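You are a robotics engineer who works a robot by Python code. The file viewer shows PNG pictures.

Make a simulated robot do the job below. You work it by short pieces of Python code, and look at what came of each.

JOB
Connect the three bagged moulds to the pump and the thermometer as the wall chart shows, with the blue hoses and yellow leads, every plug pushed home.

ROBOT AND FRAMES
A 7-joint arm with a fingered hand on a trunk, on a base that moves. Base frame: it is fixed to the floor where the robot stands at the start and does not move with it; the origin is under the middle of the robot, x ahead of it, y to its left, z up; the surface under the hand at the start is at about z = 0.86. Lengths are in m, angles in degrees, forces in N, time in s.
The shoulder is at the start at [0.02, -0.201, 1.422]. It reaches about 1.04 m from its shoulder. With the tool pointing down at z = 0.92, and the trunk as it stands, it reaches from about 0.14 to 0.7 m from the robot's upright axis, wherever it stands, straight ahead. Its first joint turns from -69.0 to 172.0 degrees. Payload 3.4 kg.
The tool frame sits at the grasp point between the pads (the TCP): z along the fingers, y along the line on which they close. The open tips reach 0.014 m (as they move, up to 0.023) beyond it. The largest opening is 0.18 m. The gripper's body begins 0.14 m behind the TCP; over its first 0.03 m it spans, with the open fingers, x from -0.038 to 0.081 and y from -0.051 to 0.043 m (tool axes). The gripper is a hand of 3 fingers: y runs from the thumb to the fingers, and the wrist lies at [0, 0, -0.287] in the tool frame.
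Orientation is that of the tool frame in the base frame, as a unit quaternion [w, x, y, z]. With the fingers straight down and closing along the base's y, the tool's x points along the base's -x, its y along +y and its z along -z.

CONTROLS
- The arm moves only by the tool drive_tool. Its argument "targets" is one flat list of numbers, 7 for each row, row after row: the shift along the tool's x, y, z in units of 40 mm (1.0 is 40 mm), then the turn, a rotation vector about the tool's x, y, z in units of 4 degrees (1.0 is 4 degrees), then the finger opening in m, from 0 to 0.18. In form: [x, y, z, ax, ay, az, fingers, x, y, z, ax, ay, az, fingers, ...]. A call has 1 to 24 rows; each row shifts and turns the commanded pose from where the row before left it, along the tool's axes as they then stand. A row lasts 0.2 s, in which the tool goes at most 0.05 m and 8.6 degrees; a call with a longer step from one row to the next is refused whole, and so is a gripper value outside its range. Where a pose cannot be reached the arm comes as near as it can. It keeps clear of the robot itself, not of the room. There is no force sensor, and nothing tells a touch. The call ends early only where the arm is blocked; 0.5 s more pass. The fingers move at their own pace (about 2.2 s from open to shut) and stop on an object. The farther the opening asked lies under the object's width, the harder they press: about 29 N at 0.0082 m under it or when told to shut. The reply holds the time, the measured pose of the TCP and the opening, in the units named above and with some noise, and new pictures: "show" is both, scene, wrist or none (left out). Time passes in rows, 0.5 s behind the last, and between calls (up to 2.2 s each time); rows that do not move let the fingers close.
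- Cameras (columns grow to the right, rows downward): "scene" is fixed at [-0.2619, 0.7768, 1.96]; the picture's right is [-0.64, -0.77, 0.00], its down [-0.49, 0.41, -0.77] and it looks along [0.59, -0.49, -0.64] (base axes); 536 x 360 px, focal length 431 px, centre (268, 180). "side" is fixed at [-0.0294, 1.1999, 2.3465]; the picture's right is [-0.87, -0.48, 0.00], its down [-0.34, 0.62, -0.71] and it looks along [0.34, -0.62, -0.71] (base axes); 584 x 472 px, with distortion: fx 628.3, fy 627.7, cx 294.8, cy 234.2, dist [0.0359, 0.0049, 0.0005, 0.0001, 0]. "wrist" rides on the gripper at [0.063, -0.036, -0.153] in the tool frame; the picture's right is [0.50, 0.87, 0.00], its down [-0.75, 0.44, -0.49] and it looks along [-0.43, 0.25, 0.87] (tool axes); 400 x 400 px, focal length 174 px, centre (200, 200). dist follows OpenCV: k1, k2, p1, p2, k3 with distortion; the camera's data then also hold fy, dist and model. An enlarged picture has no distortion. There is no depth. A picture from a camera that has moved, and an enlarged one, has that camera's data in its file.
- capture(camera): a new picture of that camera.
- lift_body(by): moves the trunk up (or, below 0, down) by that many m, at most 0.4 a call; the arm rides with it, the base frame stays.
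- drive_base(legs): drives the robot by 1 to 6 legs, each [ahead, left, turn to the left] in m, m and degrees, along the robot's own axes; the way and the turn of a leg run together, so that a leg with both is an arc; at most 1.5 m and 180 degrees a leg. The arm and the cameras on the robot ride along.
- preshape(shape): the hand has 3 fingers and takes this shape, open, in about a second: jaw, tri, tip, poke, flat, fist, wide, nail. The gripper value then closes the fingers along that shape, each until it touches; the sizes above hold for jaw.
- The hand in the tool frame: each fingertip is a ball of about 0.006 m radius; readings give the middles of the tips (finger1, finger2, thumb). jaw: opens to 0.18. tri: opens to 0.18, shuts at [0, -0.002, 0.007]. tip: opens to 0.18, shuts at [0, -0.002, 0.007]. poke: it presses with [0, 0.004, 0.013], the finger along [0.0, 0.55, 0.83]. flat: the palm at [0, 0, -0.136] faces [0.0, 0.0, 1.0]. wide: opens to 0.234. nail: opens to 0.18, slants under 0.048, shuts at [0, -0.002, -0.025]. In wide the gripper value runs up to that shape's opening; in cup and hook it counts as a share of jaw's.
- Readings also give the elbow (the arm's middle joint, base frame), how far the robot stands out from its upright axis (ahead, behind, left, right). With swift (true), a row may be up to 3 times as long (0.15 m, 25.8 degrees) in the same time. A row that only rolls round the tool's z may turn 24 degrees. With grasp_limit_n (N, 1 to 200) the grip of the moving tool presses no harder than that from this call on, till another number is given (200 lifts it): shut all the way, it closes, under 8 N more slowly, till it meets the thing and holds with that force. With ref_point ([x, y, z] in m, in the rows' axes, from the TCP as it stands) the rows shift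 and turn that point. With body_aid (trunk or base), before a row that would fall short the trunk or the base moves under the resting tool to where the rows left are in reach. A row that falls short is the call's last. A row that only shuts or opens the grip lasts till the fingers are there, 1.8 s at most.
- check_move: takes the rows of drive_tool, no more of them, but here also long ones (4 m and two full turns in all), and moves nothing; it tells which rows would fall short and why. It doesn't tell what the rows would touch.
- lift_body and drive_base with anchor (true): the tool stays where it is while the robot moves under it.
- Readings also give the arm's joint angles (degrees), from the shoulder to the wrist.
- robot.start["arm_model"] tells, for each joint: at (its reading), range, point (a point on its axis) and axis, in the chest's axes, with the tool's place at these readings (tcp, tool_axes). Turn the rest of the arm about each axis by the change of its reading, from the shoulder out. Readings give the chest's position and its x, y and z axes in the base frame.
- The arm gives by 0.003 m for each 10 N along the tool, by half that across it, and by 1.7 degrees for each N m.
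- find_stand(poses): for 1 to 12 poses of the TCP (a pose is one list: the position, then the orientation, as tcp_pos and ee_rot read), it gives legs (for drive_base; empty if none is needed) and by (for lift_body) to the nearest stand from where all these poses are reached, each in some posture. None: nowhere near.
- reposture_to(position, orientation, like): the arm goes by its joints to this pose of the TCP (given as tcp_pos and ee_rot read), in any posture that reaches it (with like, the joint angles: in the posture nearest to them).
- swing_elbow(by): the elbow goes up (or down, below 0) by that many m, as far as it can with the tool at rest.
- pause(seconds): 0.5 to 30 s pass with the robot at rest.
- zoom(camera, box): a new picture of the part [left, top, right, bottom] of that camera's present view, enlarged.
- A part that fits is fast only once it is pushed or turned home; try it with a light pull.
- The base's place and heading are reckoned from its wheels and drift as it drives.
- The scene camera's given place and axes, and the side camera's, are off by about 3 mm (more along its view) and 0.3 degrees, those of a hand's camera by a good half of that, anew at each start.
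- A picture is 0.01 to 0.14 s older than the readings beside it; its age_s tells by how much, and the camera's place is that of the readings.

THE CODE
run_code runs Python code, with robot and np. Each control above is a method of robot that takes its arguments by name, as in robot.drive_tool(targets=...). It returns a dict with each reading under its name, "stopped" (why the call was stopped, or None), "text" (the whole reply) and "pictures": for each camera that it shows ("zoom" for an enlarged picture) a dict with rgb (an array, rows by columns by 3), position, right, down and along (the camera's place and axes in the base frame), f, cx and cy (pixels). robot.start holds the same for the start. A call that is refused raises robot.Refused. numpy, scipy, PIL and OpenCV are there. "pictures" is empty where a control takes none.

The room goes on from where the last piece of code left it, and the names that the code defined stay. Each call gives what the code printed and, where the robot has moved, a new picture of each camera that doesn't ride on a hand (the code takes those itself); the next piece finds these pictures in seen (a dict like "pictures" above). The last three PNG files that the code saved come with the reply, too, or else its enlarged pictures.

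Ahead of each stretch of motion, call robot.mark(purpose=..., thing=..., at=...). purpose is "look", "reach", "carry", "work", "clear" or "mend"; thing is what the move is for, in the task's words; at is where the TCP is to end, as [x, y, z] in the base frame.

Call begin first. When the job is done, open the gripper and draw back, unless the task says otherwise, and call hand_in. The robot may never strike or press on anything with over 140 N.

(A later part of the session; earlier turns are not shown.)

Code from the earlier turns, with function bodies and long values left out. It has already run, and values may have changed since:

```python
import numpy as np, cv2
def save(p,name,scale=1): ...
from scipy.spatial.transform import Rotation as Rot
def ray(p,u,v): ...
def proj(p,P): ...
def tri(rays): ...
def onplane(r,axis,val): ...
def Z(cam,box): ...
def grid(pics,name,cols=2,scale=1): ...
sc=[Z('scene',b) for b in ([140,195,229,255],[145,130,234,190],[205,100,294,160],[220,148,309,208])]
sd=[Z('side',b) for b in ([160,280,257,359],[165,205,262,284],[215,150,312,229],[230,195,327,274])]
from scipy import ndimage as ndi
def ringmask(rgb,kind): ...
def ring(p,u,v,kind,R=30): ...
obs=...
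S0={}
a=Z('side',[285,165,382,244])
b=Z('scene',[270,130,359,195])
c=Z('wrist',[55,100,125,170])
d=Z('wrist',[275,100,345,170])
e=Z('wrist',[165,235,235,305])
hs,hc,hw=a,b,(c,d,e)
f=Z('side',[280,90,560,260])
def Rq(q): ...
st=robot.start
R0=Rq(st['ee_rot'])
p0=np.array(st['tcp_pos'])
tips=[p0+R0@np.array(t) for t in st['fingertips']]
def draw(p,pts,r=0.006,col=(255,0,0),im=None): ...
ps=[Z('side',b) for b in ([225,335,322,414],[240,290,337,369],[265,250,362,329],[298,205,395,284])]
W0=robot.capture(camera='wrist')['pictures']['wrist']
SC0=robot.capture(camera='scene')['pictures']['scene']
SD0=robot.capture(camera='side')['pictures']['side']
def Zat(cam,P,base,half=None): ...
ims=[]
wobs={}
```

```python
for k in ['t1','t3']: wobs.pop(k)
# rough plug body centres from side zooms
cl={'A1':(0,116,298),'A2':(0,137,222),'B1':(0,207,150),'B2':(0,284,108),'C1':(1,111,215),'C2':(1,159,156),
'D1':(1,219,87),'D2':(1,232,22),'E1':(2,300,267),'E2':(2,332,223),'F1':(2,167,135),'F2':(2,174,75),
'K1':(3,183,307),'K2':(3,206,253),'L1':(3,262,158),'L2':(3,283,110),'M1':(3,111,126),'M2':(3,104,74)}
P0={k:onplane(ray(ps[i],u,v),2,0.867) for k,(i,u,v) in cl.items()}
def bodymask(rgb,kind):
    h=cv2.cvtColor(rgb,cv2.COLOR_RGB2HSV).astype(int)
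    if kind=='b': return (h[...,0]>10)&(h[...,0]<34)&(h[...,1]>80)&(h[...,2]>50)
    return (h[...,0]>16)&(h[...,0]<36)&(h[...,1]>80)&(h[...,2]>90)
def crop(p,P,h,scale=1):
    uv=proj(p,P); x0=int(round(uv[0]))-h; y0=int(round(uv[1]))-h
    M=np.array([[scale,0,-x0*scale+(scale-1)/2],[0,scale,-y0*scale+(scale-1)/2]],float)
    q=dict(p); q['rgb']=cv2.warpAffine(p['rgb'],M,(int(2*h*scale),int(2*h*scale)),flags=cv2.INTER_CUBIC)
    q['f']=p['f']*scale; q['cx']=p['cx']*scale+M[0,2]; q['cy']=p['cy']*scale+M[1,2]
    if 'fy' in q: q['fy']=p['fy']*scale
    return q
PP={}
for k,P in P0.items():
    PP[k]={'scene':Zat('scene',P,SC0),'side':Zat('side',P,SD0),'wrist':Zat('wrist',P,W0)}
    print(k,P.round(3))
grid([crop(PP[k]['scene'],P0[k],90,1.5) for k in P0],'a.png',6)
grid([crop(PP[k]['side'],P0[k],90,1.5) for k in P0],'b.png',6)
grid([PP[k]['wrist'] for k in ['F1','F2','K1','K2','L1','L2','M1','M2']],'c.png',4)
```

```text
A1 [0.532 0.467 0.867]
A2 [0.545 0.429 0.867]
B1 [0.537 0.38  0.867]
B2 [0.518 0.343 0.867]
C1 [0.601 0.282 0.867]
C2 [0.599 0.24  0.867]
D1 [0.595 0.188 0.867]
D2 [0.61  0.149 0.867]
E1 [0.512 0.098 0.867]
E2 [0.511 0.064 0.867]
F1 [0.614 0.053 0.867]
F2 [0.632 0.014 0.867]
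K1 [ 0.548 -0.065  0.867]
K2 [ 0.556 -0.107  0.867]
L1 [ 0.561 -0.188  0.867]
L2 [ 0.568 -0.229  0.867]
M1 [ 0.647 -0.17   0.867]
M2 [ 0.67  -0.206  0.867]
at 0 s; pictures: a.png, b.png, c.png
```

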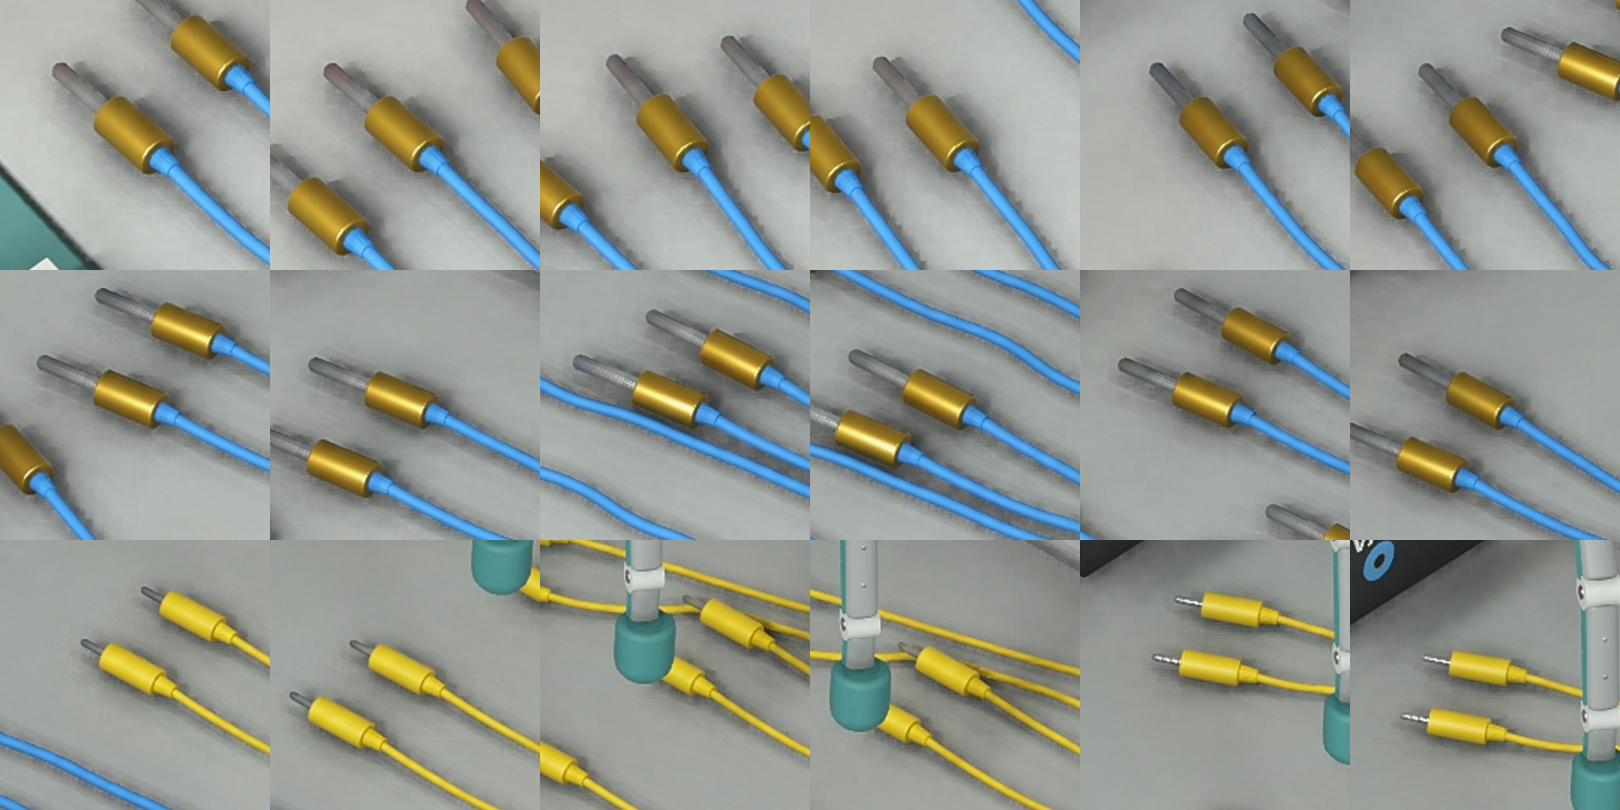

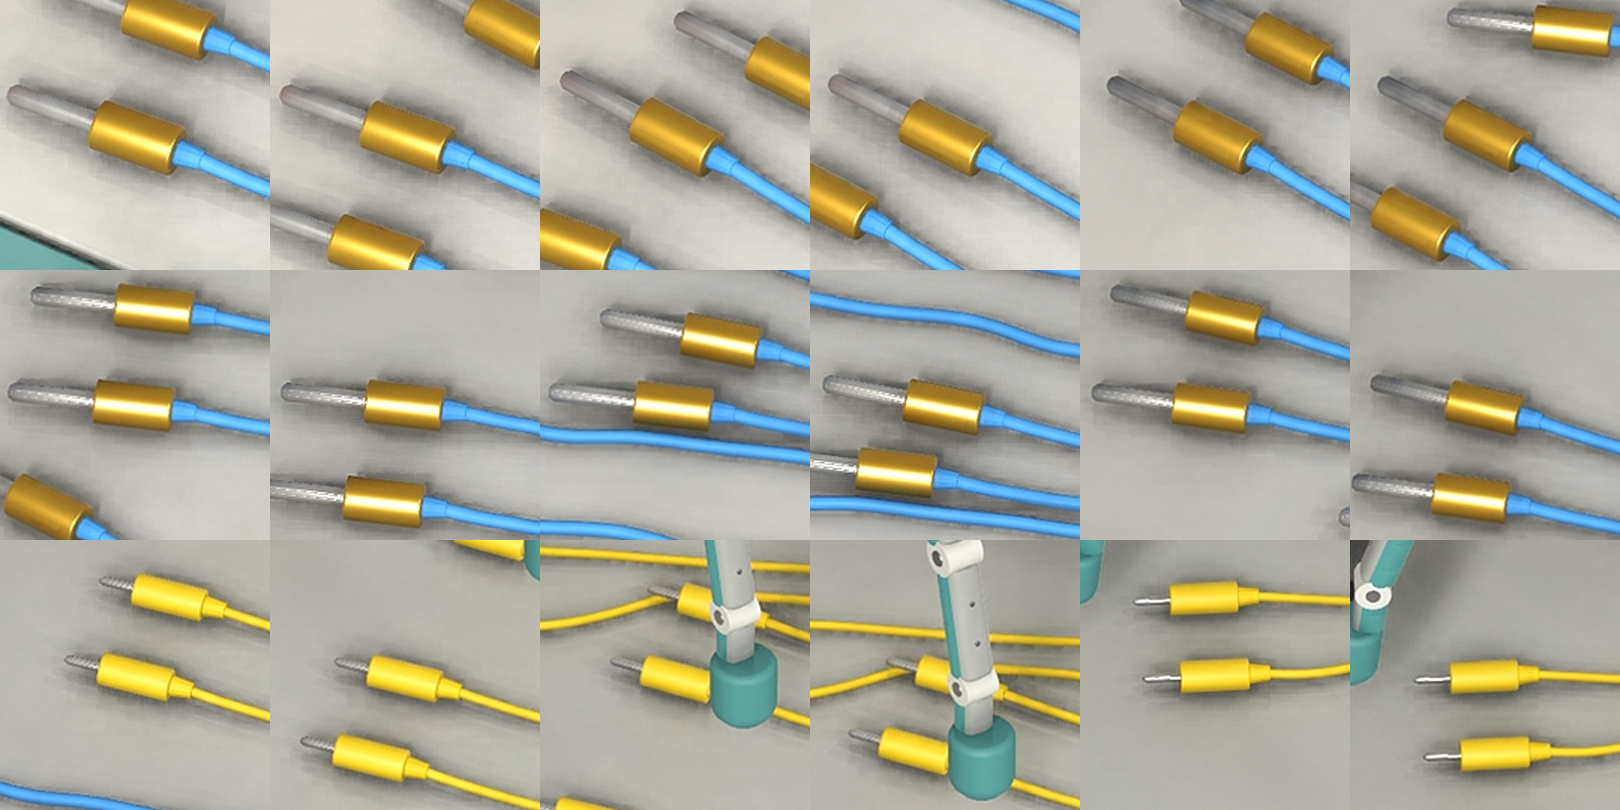

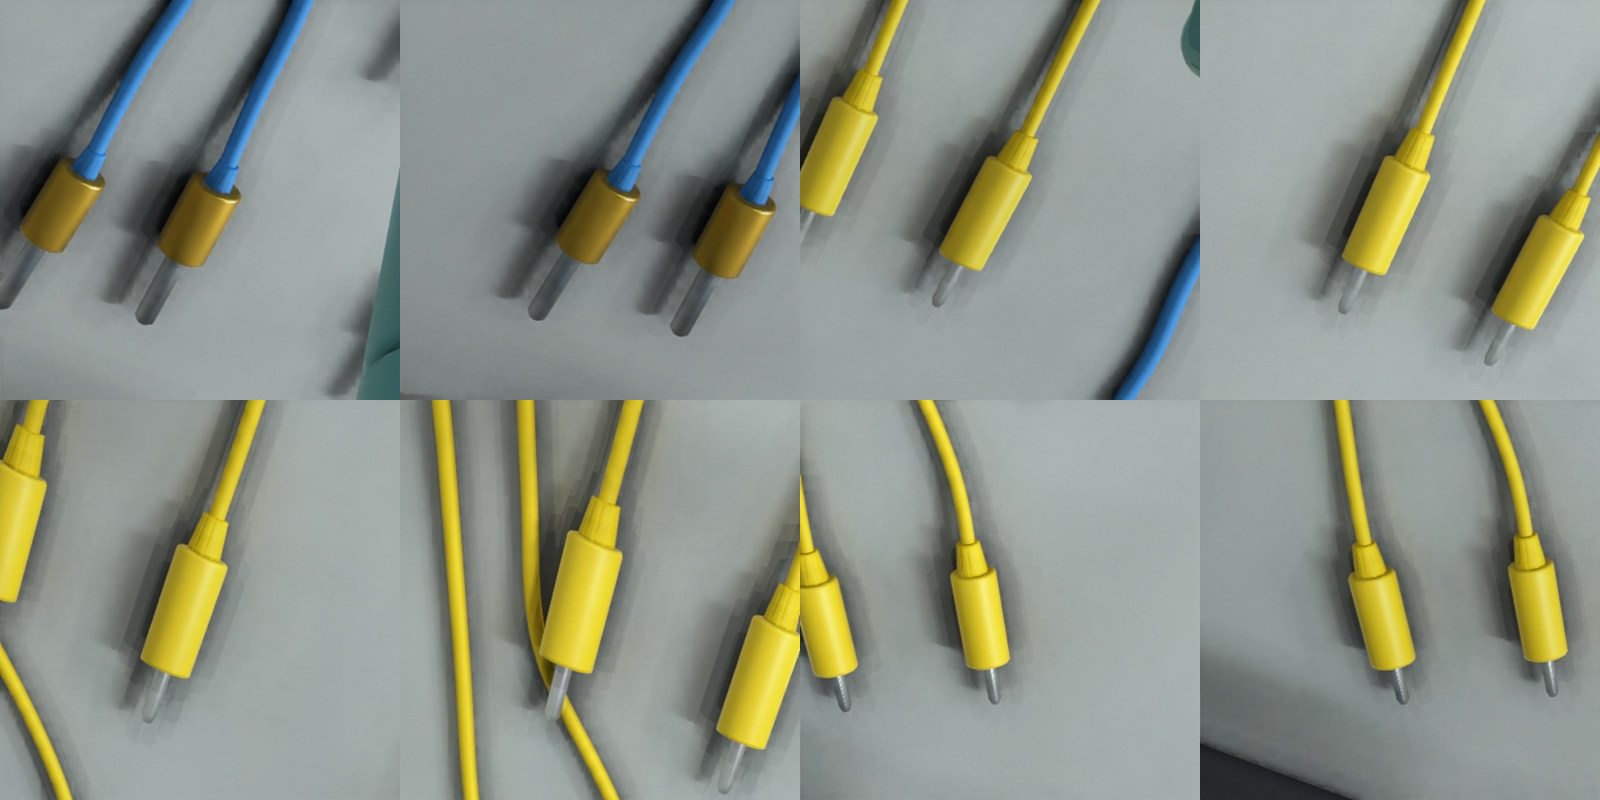

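```python
from scipy.optimize import least_squares
DIM={'b':dict(rb=0.008,Lb=0.027,rp=0.004,Lp=0.030),'y':dict(rb=0.006,Lb=0.026,rp=0.002,Lp=0.014)}
def projN(p,P):
    d=np.atleast_2d(P)-p['position']; z=d@p['along']
    return np.stack([p['cx']+p['f']*(d@p['right'])/z,p['cy']+p['f']*(d@p['down'])/z],1)
def axis(yaw,pit): return np.array([np.cos(yaw)*np.cos(pit),np.sin(yaw)*np.cos(pit),np.sin(pit)])
def yawpit(a): return np.arctan2(a[1],a[0]),np.arcsin(a[2]/np.linalg.norm(a))
def silh(p,C,a,D,kind,pin=False):
    v=C-p['position']; v/=np.linalg.norm(v)
    n=np.cross(a,v); n/=np.linalg.norm(n); m=np.cross(a,n)
    if m@v<0: m=-m      # m: away from camera
    s=np.sign(a@v) or 1
    pts=[];out=[];lab=[]
    rb,Lb=D['rb'],D['Lb']
    for sg in (1,-1):
        for t in np.linspace(-0.42,0.42,14):
            pts.append(C+t*Lb*a+sg*rb*n); out.append(sg*n); lab.append(0)
    for e in (1,-1):
        mm=-m*e*s
        for ph in np.radians([30,40,50,60,70,110,120,130,140,150]):
            if e==-1 and kind=='y' and 45<np.degrees(ph)<135: continue
            rad=np.cos(ph)*n+np.sin(ph)*mm
            tan=-np.sin(ph)*n+np.cos(ph)*mm
            o=np.cross(tan,v); o/=np.linalg.norm(o)
            if o@a*e<0:o=-o
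            pts.append(C+e*Lb/2*a+rb*rad*0.97); out.append(o); lab.append(1)
    if pin:
        rp,Lp=D['rp'],D['Lp']
        for sg in (1,-1):
            for t in np.linspace(0.25,1-rp/Lp,10):
                pts.append(C+(Lb/2+t*Lp)*a+sg*rp*n); out.append(sg*n); lab.append(2)
        ap=a-(a@v)*v; ap/=np.linalg.norm(ap)
        for ph in np.radians([40,65,90,115,140]):
            o=np.cos(ph)*n+np.sin(ph)*ap
            pts.append(C+(Lb/2+Lp-rp)*a+rp*o); out.append(o); lab.append(3)
    return np.array(pts),np.array(out),np.array(lab)
def chans(p):
    if '_Y' not in p:
        f=cv2.GaussianBlur(p['rgb'].astype(np.float32),(0,0),0.7)
        p['_Y']=np.clip(np.minimum(f[...,0],f[...,1]*1.25)-f[...,2],0,None); p['_F']=f
        p['_T']=ndi.binary_dilation((f[...,1]-f[...,0]>22)&(f[...,2]-f[...,0]>18)&(f[...,1]>f[...,2]*0.92),iterations=2)
    return p['_Y'],p['_F'],p['_T']
def edges(p,C,a,D,kind,wmm,pin=False):
    Y,F,T=chans(p)
    pts,out,lab=silh(p,C,a,D,kind,pin)
    uv=projN(p,pts); nn=projN(p,pts+1e-4*out)-uv; sc_=np.linalg.norm(nn,axis=1); nn/=sc_[:,None]
    w=max(2.5,wmm*np.median(sc_)*10)
    ts=np.arange(-w-1,w+1.01,0.25)
    res=[]
    for i in range(len(pts)):
        xy=uv[i]+ts[:,None]*nn[i]
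        if xy.min()<1 or xy[:,0].max()>Y.shape[1]-2 or xy[:,1].max()>Y.shape[0]-2: continue
        co=[xy[:,1],xy[:,0]]
        if lab[i]<2:
            y=ndi.map_coordinates(Y,co,order=1); g=(y[:-8]-y[8:]); j=np.argmax(g)
            if g[j]<14: continue
        else:
            y=np.stack([ndi.map_coordinates(F[...,c],co,order=1) for c in range(3)],1); g=np.linalg.norm(y[:-8]-y[8:],axis=1); j=np.argmax(g)
            if g[j]<14: continue
        if j==0 or j==len(g)-1: continue
        lo=max(0,j-5);hi=min(len(g),j+6); ww=np.clip(g[lo:hi]-0.6*g[j],0,None)
        t=(ts[4:-4][lo:hi]*ww).sum()/ww.sum()
        q=uv[i]+t*nn[i]
        qi=np.round(q).astype(int)
        if T[qi[1],qi[0]]: 
            qq=np.round(q+3*nn[i]).astype(int)
            if True: continue
        res.append((i,q,nn[i],lab[i]))
    return res
def fitplug(views,C,a,kind,free_dim=False,pin=False,prior=None,ws=(3,2,1.2,0.8),zfix=None):
    D=dict(DIM[kind]); x=np.r_[C,yawpit(a)]
    if free_dim: x=np.r_[x,D['rb'],D['Lb'],D['rp'],D['Lp']]
    x0=x.copy()
    def un(x):
        d=dict(zip(['rb','Lb','rp','Lp'],x[5:])) if free_dim else D
        return x[:3],axis(x[3],x[4]),d
    for it,w in enumerate(ws):
        C,a,d=un(x); pn=pin and it>0
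        E=[edges(p,C,a,d,kind,w,pn) for p in views]
        def f(x):
            C,a,d=un(x); r=[]
            for p,e in zip(views,E):
                if not e: continue
                pts,_,_=silh(p,C,a,d,kind,pn); uv=projN(p,pts[[k[0] for k in e]])
                r+=list(((uv-np.array([k[1] for k in e]))*np.array([k[2] for k in e])).sum(1))
            r+=list((x[:3]-x0[:3])/0.02)+list((x[3:5]-x0[3:5])/0.3)
            if free_dim: r+=list((x[5:]-x0[5:])/0.005)
            if zfix is not None: r+=[(x[2]-zfix)/1e-5,x[4]/1e-3]
            return np.array(r)
        s=least_squares(f,x,loss='soft_l1',f_scale=0.5,x_scale=np.r_[[1e-3]*3,[0.02]*2,[1e-3]*(len(x)-5)]); x=s.x
    C,a,d=un(x)
    return dict(C=C,a=a,D=d,E=E,rms=np.sqrt(np.mean(s.fun**2)),n=[len(e) for e in E],kind=kind)
def overlay(p,fit,h=None,size=400,E=None,extra=()):
    C,a,D=fit['C'],fit['a'],fit['D']
    dz=(C-p['position'])@p['along']
    h=h or int(0.04*p['f']/dz)
    q=crop(p,C+a*D['Lp']*0.4,h,size/(2*h)); im=q['rgb'].copy()
    pts,_,_=silh(q,C,a,D,fit['kind'],True)
    for u in projN(q,pts): cv2.circle(im,tuple(int(round(k*16)) for k in u),16,(255,0,0),-1,cv2.LINE_AA,4)
    for P in extra:
        u=projN(q,P)[0]; cv2.drawMarker(im,tuple(int(round(k)) for k in u),(0,255,0),cv2.MARKER_CROSS,10,1)
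    return im
yaw0=dict(A1=-8,A2=-8,B1=7,B2=7,C1=7,C2=7,D1=-25,D2=-25,E1=-25,E2=-20,F1=-22,F2=-17,K1=-10,K2=-12,L1=-10,L2=-10,M1=-35,M2=-35)
F1={};ims=[]
for k in P0:
    kind='b' if k[0]<'G' else 'y'
    F1[k]=fitplug([PP[k]['scene'],PP[k]['side']],P0[k],axis(np.radians(yaw0[k]),0),kind,free_dim=True,pin=True,ws=(4,3,2,1.5,1))
    f=F1[k]; print(k,f['C'].round(4),np.degrees(yawpit(f['a'])).round(1),{a:round(b*1000,1) for a,b in f['D'].items()},round(f['rms'],2),f['n'])
    ims.append(overlay(PP[k]['side'],f,size=260))
grid(ims,'a.png',6)
```

```text
A1 [0.5328 0.467  0.8666] [10.8  6.6] {'rb': np.float64(7.2), 'Lb': np.float64(24.4), 'rp': np.float64(2.7), 'Lp': np.float64(28.3)} 0.7 [65, 68]
A2 [0.5456 0.4289 0.8667] [10.3  7.2] {'rb': np.float64(7.1), 'Lb': np.float64(24.5), 'rp': np.float64(2.7), 'Lp': np.float64(28.1)} 0.72 [66, 68]
B1 [0.5383 0.3807 0.867 ] [1.1 8.1] {'rb': np.float64(7.2), 'Lb': np.float64(23.7), 'rp': np.float64(2.9), 'Lp': np.float64(27.7)} 0.65 [65, 65]
B2 [0.5194 0.3433 0.8659] [2.8 8.6] {'rb': np.float64(7.1), 'Lb': np.float64(23.9), 'rp': np.float64(2.7), 'Lp': np.float64(27.9)} 0.75 [63, 68]
C1 [0.6017 0.2814 0.8666] [1.2 7.3] {'rb': np.float64(7.2), 'Lb': np.float64(23.1), 'rp': np.float64(3.0), 'Lp': np.float64(28.0)} 0.64 [61, 68]
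C2 [0.6    0.2395 0.8668] [2.6 9.8] {'rb': np.float64(7.1), 'Lb': np.float64(23.6), 'rp': np.float64(2.9), 'Lp': np.float64(27.1)} 0.82 [65, 67]
D1 [0.5923 0.1937 0.8754] [-22.8   3.5] {'rb': np.float64(7.1), 'Lb': np.float64(24.0), 'rp': np.float64(4.7), 'Lp': np.float64(37.4)} 1.0 [22, 24]
D2 [0.6069 0.1553 0.8773] [-14.9   2.1] {'rb': np.float64(6.7), 'Lb': np.float64(23.0), 'rp': np.float64(4.6), 'Lp': np.float64(30.1)} 0.92 [24, 22]
E1 [0.5101 0.1041 0.8783] [-14.1   6. ] {'rb': np.float64(7.0), 'Lb': np.float64(21.5), 'rp': np.float64(6.5), 'Lp': np.float64(30.1)} 0.92 [28, 27]
E2 [0.5095 0.0701 0.8747] [6.1 0.6] {'rb': np.float64(7.1), 'Lb': np.float64(23.9), 'rp': np.float64(3.1), 'Lp': np.float64(27.8)} 0.96 [46, 45]
F1 [0.614  0.0569 0.8714] [  3.6 -13. ] {'rb': np.float64(7.5), 'Lb': np.float64(23.1), 'rp': np.float64(-1.7), 'Lp': np.float64(24.3)} 1.14 [45, 57]
F2 [0.6301 0.0183 0.872 ] [16.2  6.7] {'rb': np.float64(7.2), 'Lb': np.float64(25.3), 'rp': np.float64(2.4), 'Lp': np.float64(28.2)} 1.04 [53, 67]
K1 [ 0.5462 -0.06    0.8725] [ 5.4 -5.9] {'rb': np.float64(5.7), 'Lb': np.float64(25.4), 'rp': np.float64(0.1), 'Lp': np.float64(15.0)} 0.74 [28, 66]
K2 [ 0.56   -0.1162  0.8553] [29.7 20.4] {'rb': np.float64(5.7), 'Lb': np.float64(25.6), 'rp': np.float64(0.8), 'Lp': np.float64(15.4)} 0.66 [22, 57]
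L1 [ 0.5684 -0.2068  0.8459] [-25.5 -30. ] {'rb': np.float64(5.8), 'Lb': np.float64(35.0), 'rp': np.float64(0.0), 'Lp': np.float64(15.8)} 0.69 [16, 60]
L2 [ 0.5603 -0.2203  0.8773] [ -3.5 -12.7] {'rb': np.float64(6.6), 'Lb': np.float64(27.1), 'rp': np.float64(1.1), 'Lp': np.float64(17.0)} 0.82 [40, 40]
M1 [ 0.6504 -0.176   0.8589] [-23.2 -10. ] {'rb': np.float64(5.2), 'Lb': np.float64(29.3), 'rp': np.float64(1.3), 'Lp': np.float64(14.3)} 0.88 [20, 17]
M2 [ 0.6711 -0.2077  0.8626] [-23.4  -5.6] {'rb': np.float64(5.6), 'Lb': np.float64(26.9), 'rp': np.float64(1.9), 'Lp': np.float64(14.2)} 1.0 [20, 17]
at 0 s; pictures: a.png
```

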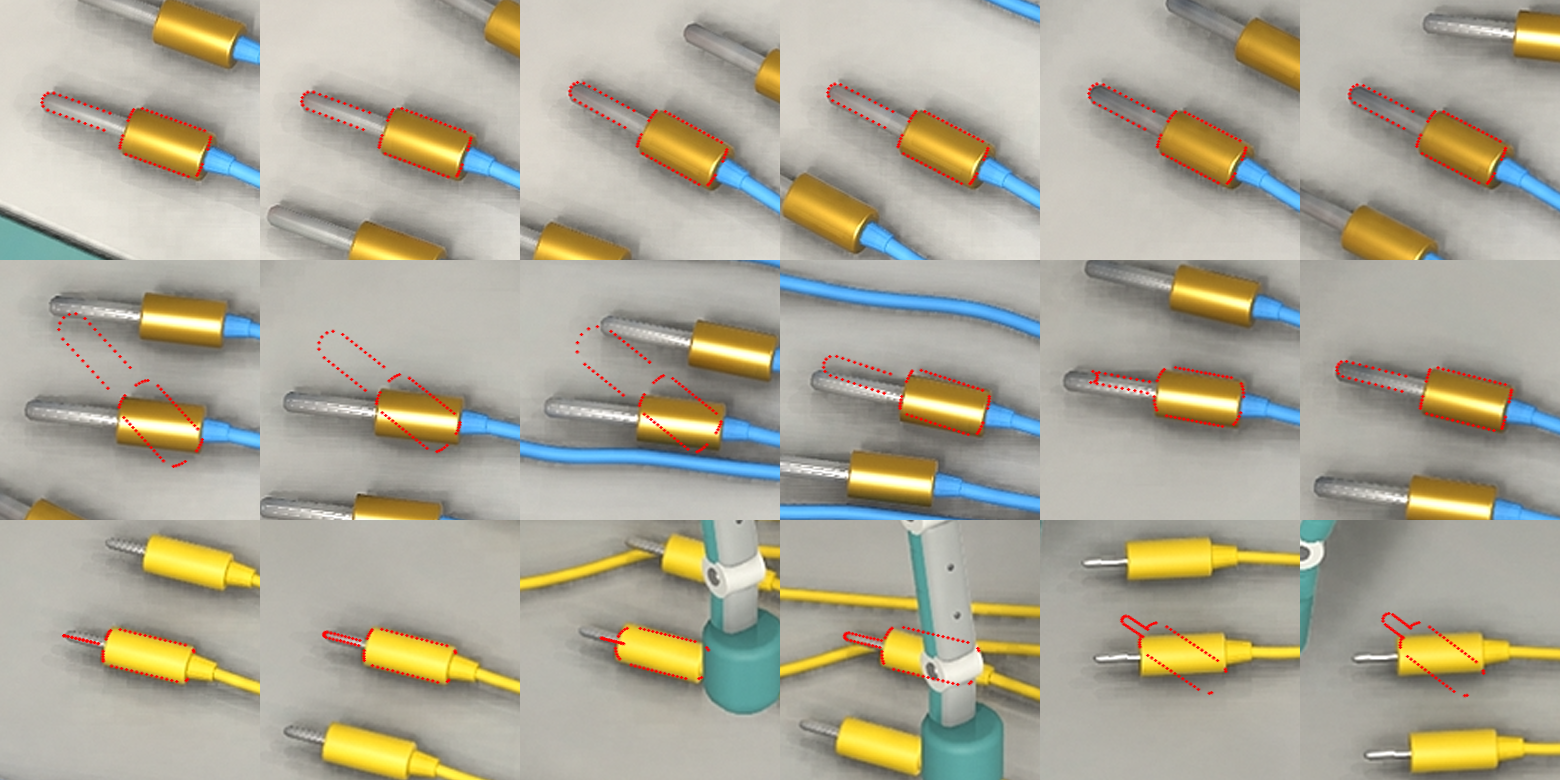

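```python
DIM={'b':dict(rb=0.0072,Lb=0.024,rp=0.003,Lp=0.028),'y':dict(rb=0.0057,Lb=0.0255,rp=0.002,Lp=0.013)}
yaw0=dict(A1=11,A2=10,B1=1,B2=3,C1=1,C2=3,D1=26,D2=26,E1=26,E2=22,F1=23,F2=18,K1=15,K2=16,L1=15,L2=14,M1=33,M2=32)
def coarse(p,C,a,kind,R=0.008):
    # shift in picture that best covers the body mask
    Y,_,_=chans(p); pts,_,lab=silh(p,C,a,DIM[kind],'b'); uv=projN(p,pts)
    hull=cv2.convexHull((uv*16).astype(np.int32)); m=np.zeros(Y.shape,np.uint8); cv2.fillConvexPoly(m,hull,1,8,4)
    ring_=cv2.dilate(m,np.ones((7,7),np.uint8))-m
    B=(Y>35).astype(np.float32)
    r=int(R*p['f']/((C-p['position'])@p['along']))
    ys,xs=np.nonzero(m+ring_); x0,x1,y0,y1=xs.min(),xs.max()+1,ys.min(),ys.max()+1
    T=(m-0.7*ring_.astype(np.float32))[y0:y1,x0:x1].astype(np.float32)
    Bp=cv2.copyMakeBorder(B,r,r,r,r,cv2.BORDER_CONSTANT,value=0)[y0:y1+2*r,x0:x1+2*r]
    c=cv2.matchTemplate(Bp,T,cv2.TM_CCORR); j=np.unravel_index(np.argmax(c),c.shape)
    return projN(p,C)[0]+np.array([j[1]-r,j[0]-r])
F1={};ims=[];ims2=[]
for k in P0:
    kind='b' if k[0]<'G' else 'y'
    a=axis(np.radians(yaw0[k]),0.08)
    vs=[PP[k]['scene'],PP[k]['side']]
    C=tri([ray(p,*coarse(p,P0[k],a,kind)) for p in vs])[0] if k[0]!='L' else P0[k]
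    F1[k]=fitplug(vs,C,a,kind,free_dim=True,pin=True,ws=(2,2,1.5,1))
    f=F1[k]; print(k,f['C'].round(4),np.degrees(yawpit(f['a'])).round(1),[round(float(b)*1000,1) for a,b in f['D'].items()],round(f['rms'],2),f['n'])
    ims.append(overlay(PP[k]['side'],f,size=260));ims2.append(overlay(PP[k]['scene'],f,size=260))
grid(ims,'a.png',6);grid(ims2,'b.png',6)
```

```text
A1 [0.5328 0.467  0.8666] [10.8  6.6] [7.2, 24.4, 2.7, 28.3] 0.7 [65, 68]
A2 [0.5456 0.4289 0.8667] [10.4  7.2] [7.1, 24.5, 2.7, 28.1] 0.73 [66, 69]
B1 [0.5384 0.3807 0.867 ] [1.3 8.2] [7.2, 23.6, 2.8, 27.7] 0.65 [64, 67]
B2 [0.5194 0.3432 0.8657] [2.7 8.5] [7.1, 23.8, 2.7, 28.0] 0.72 [62, 68]
C1 [0.6017 0.2815 0.8667] [1.3 7.5] [7.2, 23.2, 3.0, 27.9] 0.66 [62, 68]
C2 [0.6    0.2394 0.8667] [2.5 9.5] [7.1, 23.5, 2.9, 27.3] 0.81 [64, 68]
D1 [0.5939 0.1915 0.8721] [22.3  2.9] [7.1, 25.3, 2.5, 29.1] 1.04 [63, 69]
D2 [0.6068 0.1554 0.8763] [33.2 15.8] [7.1, 23.9, 2.4, 30.3] 1.04 [60, 69]
E1 [0.5095 0.1051 0.8778] [33.2 13.3] [5.9, 24.4, 2.2, 25.9] 0.93 [65, 70]
E2 [0.5082 0.0731 0.8776] [26.7 15. ] [7.5, 23.8, 2.4, 30.4] 0.97 [38, 73]
F1 [0.6129 0.0589 0.8739] [19.5  1.8] [7.0, 24.9, 2.4, 29.3] 1.05 [57, 68]
F2 [0.6295 0.0194 0.8737] [14.   3.7] [7.1, 24.6, 2.4, 28.7] 1.05 [59, 67]
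K1 [ 0.5469 -0.0613  0.8716] [14.1  9.7] [5.8, 26.4, 2.1, 12.1] 1.01 [48, 64]
K2 [ 0.5532 -0.1007  0.873 ] [10.3  1.1] [5.7, 25.5, 0.7, 13.9] 0.74 [32, 67]
L1 [ 0.5617 -0.1914  0.8626] [7.3 1.3] [5.7, 26.2, 1.0, 13.8] 0.37 [3, 56]
L2 [ 0.5614 -0.2203  0.8779] [31.9  7.9] [6.1, 25.5, 1.0, 12.3] 0.96 [47, 43]
M1 [ 0.642  -0.1597  0.8787] [39.5  5.3] [5.7, 24.8, 0.4, 13.4] 1.08 [64, 58]
M2 [ 0.6636 -0.1931  0.881 ] [43.3  6.6] [5.6, 24.8, -0.0, 11.7] 1.05 [64, 64]
at 0 s; pictures: a.png, b.png
```

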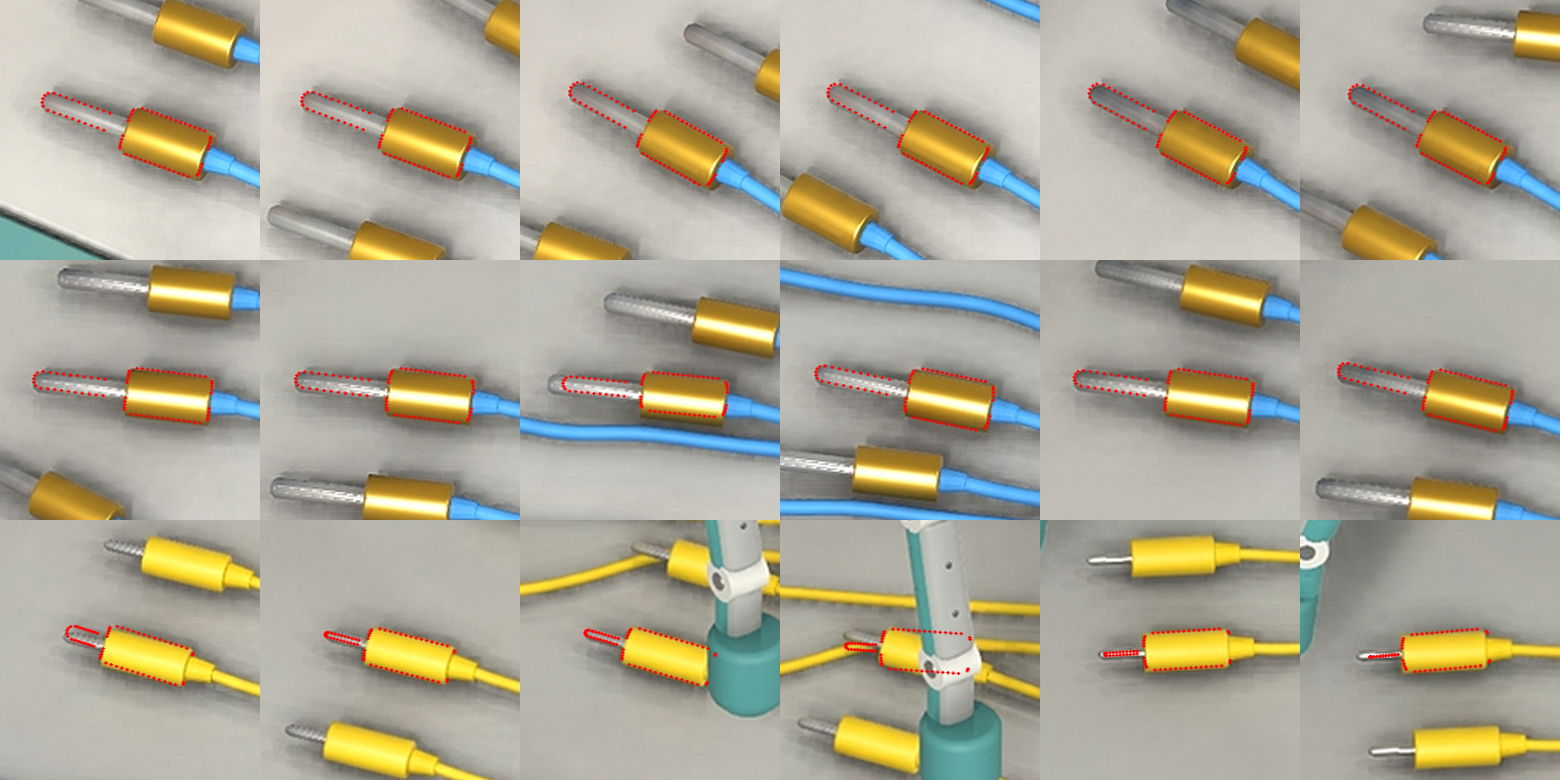

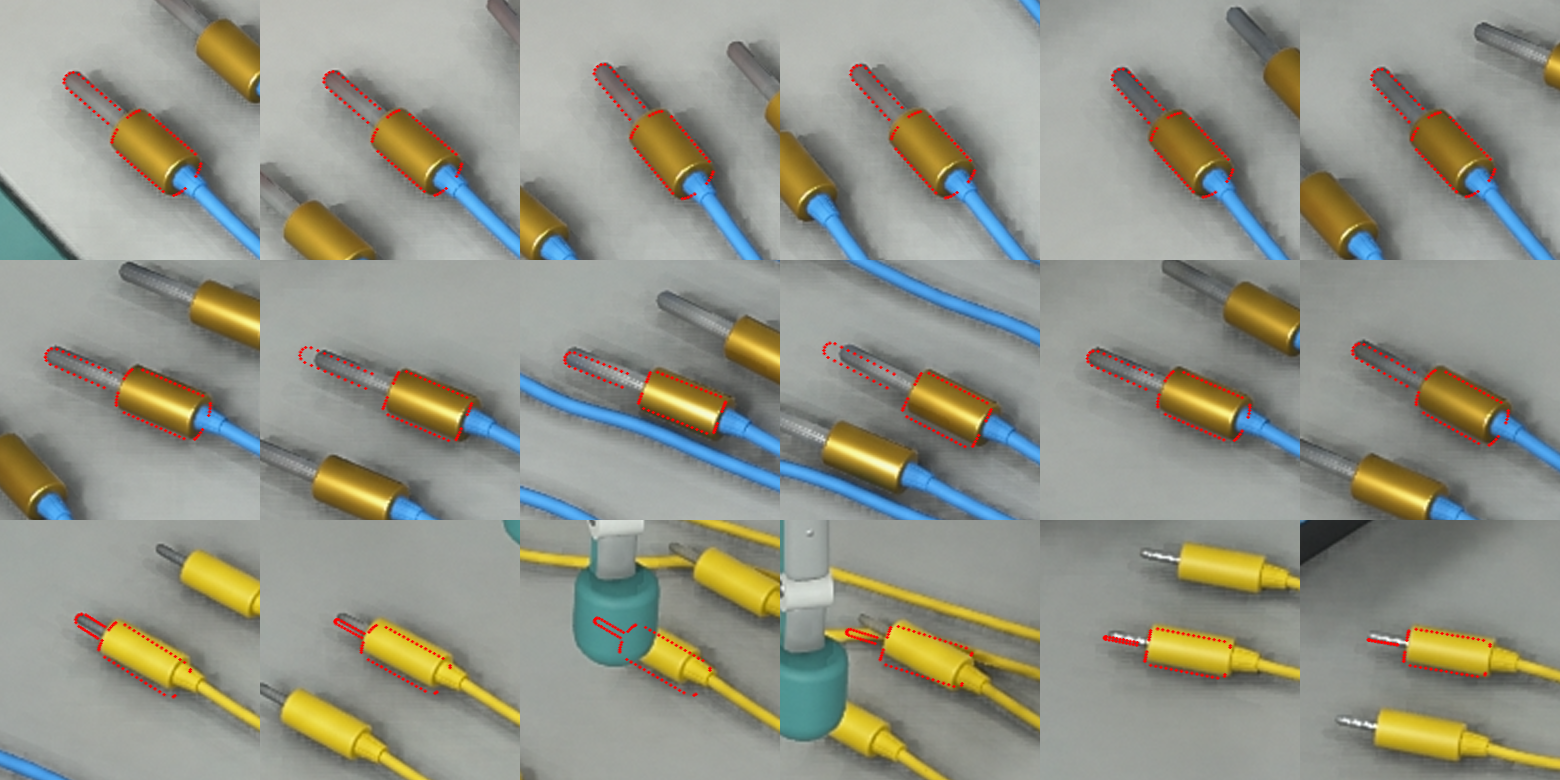

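```python
OB=[] # (cam, pic, name, uv, sigma_px)
for k,(kind,a,b) in obs.items():
    OB.append(('scene',sc[a[0]],k,ring(sc[a[0]],a[1],a[2],kind)[0],0.3))
    if b: OB.append(('side',sd[b[0]],k,ring(sd[b[0]],b[1],b[2],kind)[0],0.3))
for k,(p,uv) in wobs.items(): OB.append(('wrist',p,k,uv,0.8))
ims=[]
for k in P0:
    kind='b' if k[0]<'G' else 'y'
    for cam in ['scene','side','wrist']:
        if cam=='wrist' and k[0] not in 'FKLM': continue
        if (k,cam) in [('L1','scene'),('L1','side'),('L2','side'),('L2','scene')]: continue
        p=PP[k][cam]; a=axis(np.radians(yaw0[k]),0.08)
        C=onplane(ray(p,*coarse(p,P0[k],a,kind,R=0.012)),2,0.866)
        f=fitplug([p],C,a,kind,pin=False,ws=(2,1.5,1))
        uv=projN(p,f['C'])[0]
        OB.append((cam,p,k,uv,0.5 if cam!='wrist' else 1.0))
        if cam=='wrist': ims.append(overlay(p,f)); print(k,f['C'].round(4),np.degrees(yawpit(f['a'])).round(1),f['rms'].round(2))
grid(ims,'a.png',4)
CAL={c:np.zeros(6) for c in ['scene','side','wrist']}
def cal(p,cam,x=None):
    # correction in the camera's own axes
    x=CAL[cam] if x is None else x
    M=np.stack([p['right'],p['down'],p['along']],1)
    U,_,Vt=np.linalg.svd(M); M=U@Vt
    M2=M@Rot.from_rotvec(x[3:]).as_matrix()
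    q=dict(p); q['position']=p['position']+M@x[:3]; q['right'],q['down'],q['along']=M2.T
    return q
names=list(S0)+list(P0)
X0=np.array([S0[k] if k in S0 else P0[k] for k in names])
def BA(OB,X0,extra=None):
    def f(x):
        cx={c:x[6*i:6*i+6] for i,c in enumerate(['scene','side','wrist'])}
        X=dict(zip(names,x[18:].reshape(-1,3))); r=[]
        for cam,p,k,uv,s in OB:
            r+=list((projN(cal(p,cam,cx[cam]),X[k] if isinstance(k,str) else k)[0]-uv)/s)
        for c,(sp,sa) in dict(scene=(0.003,0.3),side=(0.003,0.3),wrist=(0.0015,0.17)).items():
            r+=list(cx[c][:3]/(sp*np.array([1,1,1.7])))+list(cx[c][3:]/np.radians(sa))
        for g,s in ((['v1','y1','v2','y2','v3','y3'],2e-4),(['mp','mg','m1','m2','m3'],2e-4),(['t1','t2','t3'],2e-4),(['tin','tout'],2e-4),([k for k in P0 if k[0]<'G'],5e-4),(['K1','K2','L1','M1','M2'],5e-4)):
            z=np.array([X[k][2] for k in g]); r+=list((z-z.mean())/s)
        r.append((X['L2'][2]-X['L1'][2])/0.002)
        r.append((X['F1'][2]-X['K1'][2]-0.0012)/0.001)
        return np.array(r)
    s=least_squares(f,np.r_[np.zeros(18),X0.ravel()],x_scale=1e-3,loss='soft_l1')
    return s
s=BA(OB,X0)
for i,c in enumerate(['scene','side','wrist']):
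    CAL[c]=s.x[6*i:6*i+6]; print(c,(CAL[c][:3]*1000).round(1),np.degrees(CAL[c][3:]).round(2))
X=dict(zip(names,s.x[18:].reshape(-1,3)))
print(np.sqrt(np.mean(s.fun**2)))
cov=np.linalg.inv(s.jac.T@s.jac); sdv=np.sqrt(np.diag(cov))[18:].reshape(-1,3)
for k,e in zip(names,sdv): print(k,X[k].round(4),(e*1000).round(1))
```

```text
F1 [0.6189 0.0529 0.8721] [16.4  2.8] 1.08
F2 [0.6357 0.0134 0.8717] [10.3  2. ] 1.07
K1 [ 0.552  -0.0715  0.8792] [ 5.2 11.4] 0.4
K2 [ 0.5586 -0.112   0.8814] [ 8.2 10.1] 0.56
L1 [ 0.5632 -0.1896  0.8812] [7.4 8.6] 0.41
L2 [ 0.5689 -0.2302  0.8769] [8.2 4.8] 0.5
M1 [ 0.6486 -0.1728  0.8781] [31.8 -7.2] 0.26
M2 [ 0.6711 -0.2069  0.878 ] [30.5 -7.4] 0.24
scene [-0.9 -1.9  0.8] [-0.01  0.02  0.23]
side [ 2.7 -0.4 -1.3] [ 0.09 -0.18  0.03]
wrist [ 0.2 -0.   1.5] [ 0.08 -0.07  0.05]
0.6186311535103138
pump [0.696  0.4252 0.898 ] [2.3 2.  2.9]
tout [0.704  0.3127 0.8979] [2.2 1.9 2.8]
tin [0.7078 0.2589 0.8979] [2.2 1.8 2.8]
gauge [0.7929 0.3221 1.0848] [2.3 2.  2.7]
mp [0.8041 0.1723 1.0543] [2.3 1.8 2.7]
mg [0.8078 0.1225 1.0542] [2.2 1.8 2.7]
m1 [0.8112 0.0727 1.0542] [2.3 1.8 2.7]
m2 [0.8148 0.0228 1.0542] [2.3 1.8 2.7]
m3 [ 0.8183 -0.027   1.0542] [2.3 1.8 2.7]
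t1 [ 0.8268 -0.1421  1.0536] [2.3 1.9 2.8]
t2 [ 0.8307 -0.1969  1.0536] [2.4 1.9 2.8]
t3 [ 0.8345 -0.2516  1.0536] [2.4 2.  2.8]
v1 [0.7186 0.1141 0.892 ] [2.1 1.7 2.8]
y1 [0.7226 0.0583 0.8919] [2.1 1.7 2.8]
v2 [ 0.7301 -0.0454  0.8918] [2.1 1.7 2.8]
y2 [ 0.734  -0.1013  0.8918] [2.1 1.7 2.8]
v3 [ 0.7413 -0.2051  0.8919] [2.2 1.8 2.8]
y3 [ 0.7451 -0.2607  0.8919] [2.3 1.8 2.8]
A1 [0.5359 0.467  0.8693] [2.2 2.  2.8]
A2 [0.5488 0.4289 0.8694] [2.2 1.9 2.8]
B1 [0.5417 0.3805 0.8692] [2.1 1.9 2.8]
B2 [0.5223 0.3437 0.8692] [2.1 1.8 2.8]
C1 [0.6052 0.2813 0.8691] [2.1 1.8 2.8]
C2 [0.6035 0.2392 0.869 ] [2.1 1.8 2.8]
D1 [0.5999 0.1885 0.8697] [2.1 1.7 2.8]
D2 [0.615  0.1494 0.8699] [2.2 1.8 2.8]
E1 [0.5173 0.0988 0.8699] [2.  1.7 2.8]
E2 [0.5164 0.0656 0.8699] [2.  1.7 2.8]
F1 [0.62   0.0539 0.8696] [2.  1.6 2.7]
F2 [0.6366 0.0141 0.8693] [2.  1.6 2.7]
K1 [ 0.5535 -0.0668  0.8676] [2.  1.6 2.7]
K2 [ 0.5608 -0.1082  0.8675] [2.  1.6 2.7]
L1 [ 0.5654 -0.1899  0.8676] [2.  1.6 2.8]
L2 [ 0.5705 -0.2316  0.8676] [2.  1.7 3.4]
M1 [ 0.6533 -0.1724  0.8676] [2.1 1.7 2.8]
M2 [ 0.6765 -0.2078  0.8676] [2.1 1.7 2.8]
at 0 s; pictures: a.png
```

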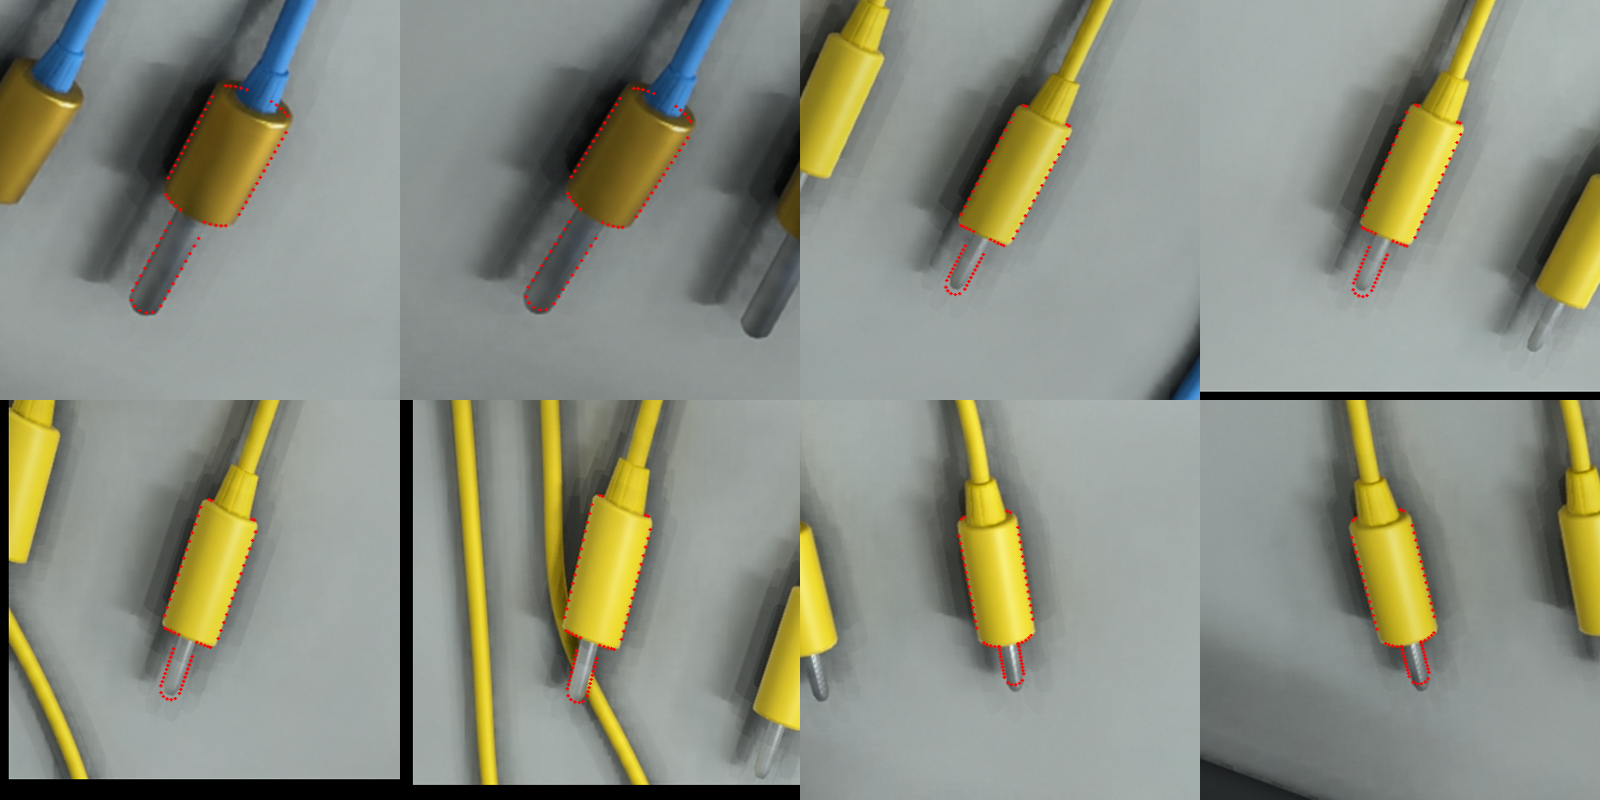

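```python
F1={}
for k in P0:
    kind='b' if k[0]<'G' else 'y'
    cams=['scene','side']+(['wrist'] if k[0] in 'FKLM' else [])
    if k[0]=='L': cams=['wrist','side'] if k=='L1' else ['wrist','scene']
    vs=[cal(PP[k][c],c) for c in cams]
    F1[k]=f=fitplug(vs,X[k],axis(np.radians(yaw0[k]-3),0.05),kind,free_dim=True,pin=True,ws=(2,1.5,1,0.8))
    print(k,f['C'].round(4),np.degrees(yawpit(f['a'])).round(1),[round(float(b)*1000,1) for a,b in f['D'].items()],round(f['rms'],2),f['n'])
a=Z('side',[300,230,584,460]); save(a,'a.png',1.7)
b=Z('scene',[200,150,536,360]); save(b,'b.png',2)
SDc=cal(SD0,'side');SCc=cal(SC0,'scene')
for uv in [(432,222),(340,412),(333,438),(133,352),(362,372)]:
    print(uv,onplane(ray(SDc,*uv),2,0.861).round(3))
```

```text
A1 [0.5359 0.4668 0.869 ] [9.5 4.3] [7.2, 24.3, 2.7, 28.8] 0.6 [67, 68]
A2 [0.5487 0.4289 0.8693] [8.3 3.5] [7.1, 24.2, 2.7, 29.0] 0.62 [66, 69]
B1 [0.5399 0.3811 0.8704] [-1.8  1.2] [7.1, 25.8, 2.9, 29.6] 0.46 [66, 66]
B2 [0.5208 0.3441 0.8699] [-0.9  1.1] [7.1, 25.9, 2.9, 29.7] 0.52 [67, 67]
C1 [0.6053 0.2816 0.8697] [-2.2  0.8] [7.2, 22.5, 3.1, 29.7] 0.5 [63, 68]
C2 [0.6038 0.2395 0.8694] [-2.1  1. ] [7.1, 22.4, 3.1, 29.6] 0.55 [61, 69]
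D1 [0.6002 0.1876 0.8686] [22.7  3.6] [7.1, 25.6, 2.6, 29.3] 0.6 [64, 64]
D2 [0.6151 0.1482 0.8687] [22.1  3.3] [7.1, 25.5, 2.3, 29.3] 0.48 [62, 63]
E1 [0.5153 0.1015 0.8739] [  7.3 -14.1] [6.7, 23.3, 2.3, 32.0] 0.6 [65, 66]
E2 [0.5164 0.0642 0.8683] [16.4  3.6] [7.1, 25.5, 2.3, 29.2] 0.55 [66, 63]
F1 [0.6194 0.0536 0.8695] [18.3  0.2] [7.1, 25.6, 3.0, 29.9] 0.68 [64, 65, 67]
F2 [0.6359 0.0139 0.8694] [11.2  0.2] [7.1, 25.7, 3.1, 29.9] 0.54 [60, 63, 67]
K1 [ 0.5533 -0.0669  0.8675] [ 8.8 -1.1] [5.8, 25.8, 1.1, 14.1] 0.68 [65, 67, 65]
K2 [ 0.5606 -0.1082  0.8675] [ 9.8 -0. ] [5.9, 25.8, 1.5, 13.9] 0.59 [66, 67, 61]
L1 [ 0.5655 -0.1899  0.8672] [6.6 0.7] [5.9, 25.9, 1.4, 13.8] 0.57 [65, 61]
L2 [ 0.5705 -0.2316  0.8674] [ 6.5 -2.3] [5.9, 25.7, 1.8, 13.4] 0.59 [63, 56]
M1 [ 0.6534 -0.1725  0.8674] [31.7 -1.8] [5.8, 25.6, 0.6, 13.1] 0.73 [62, 59, 60]
M2 [ 0.6766 -0.2079  0.8675] [32.1 -2.5] [5.9, 25.7, 0.1, 14.5] 0.69 [66, 62, 62]
(432, 222) [ 0.319 -0.387  0.861]
(340, 412) [0.277 0.41  0.861]
(333, 438) [0.261 0.484 0.861]
(133, 352) [0.87  0.525 0.861]
(362, 372) [0.277 0.272 0.861]
at 0 s; pictures: a.png, b.png
```

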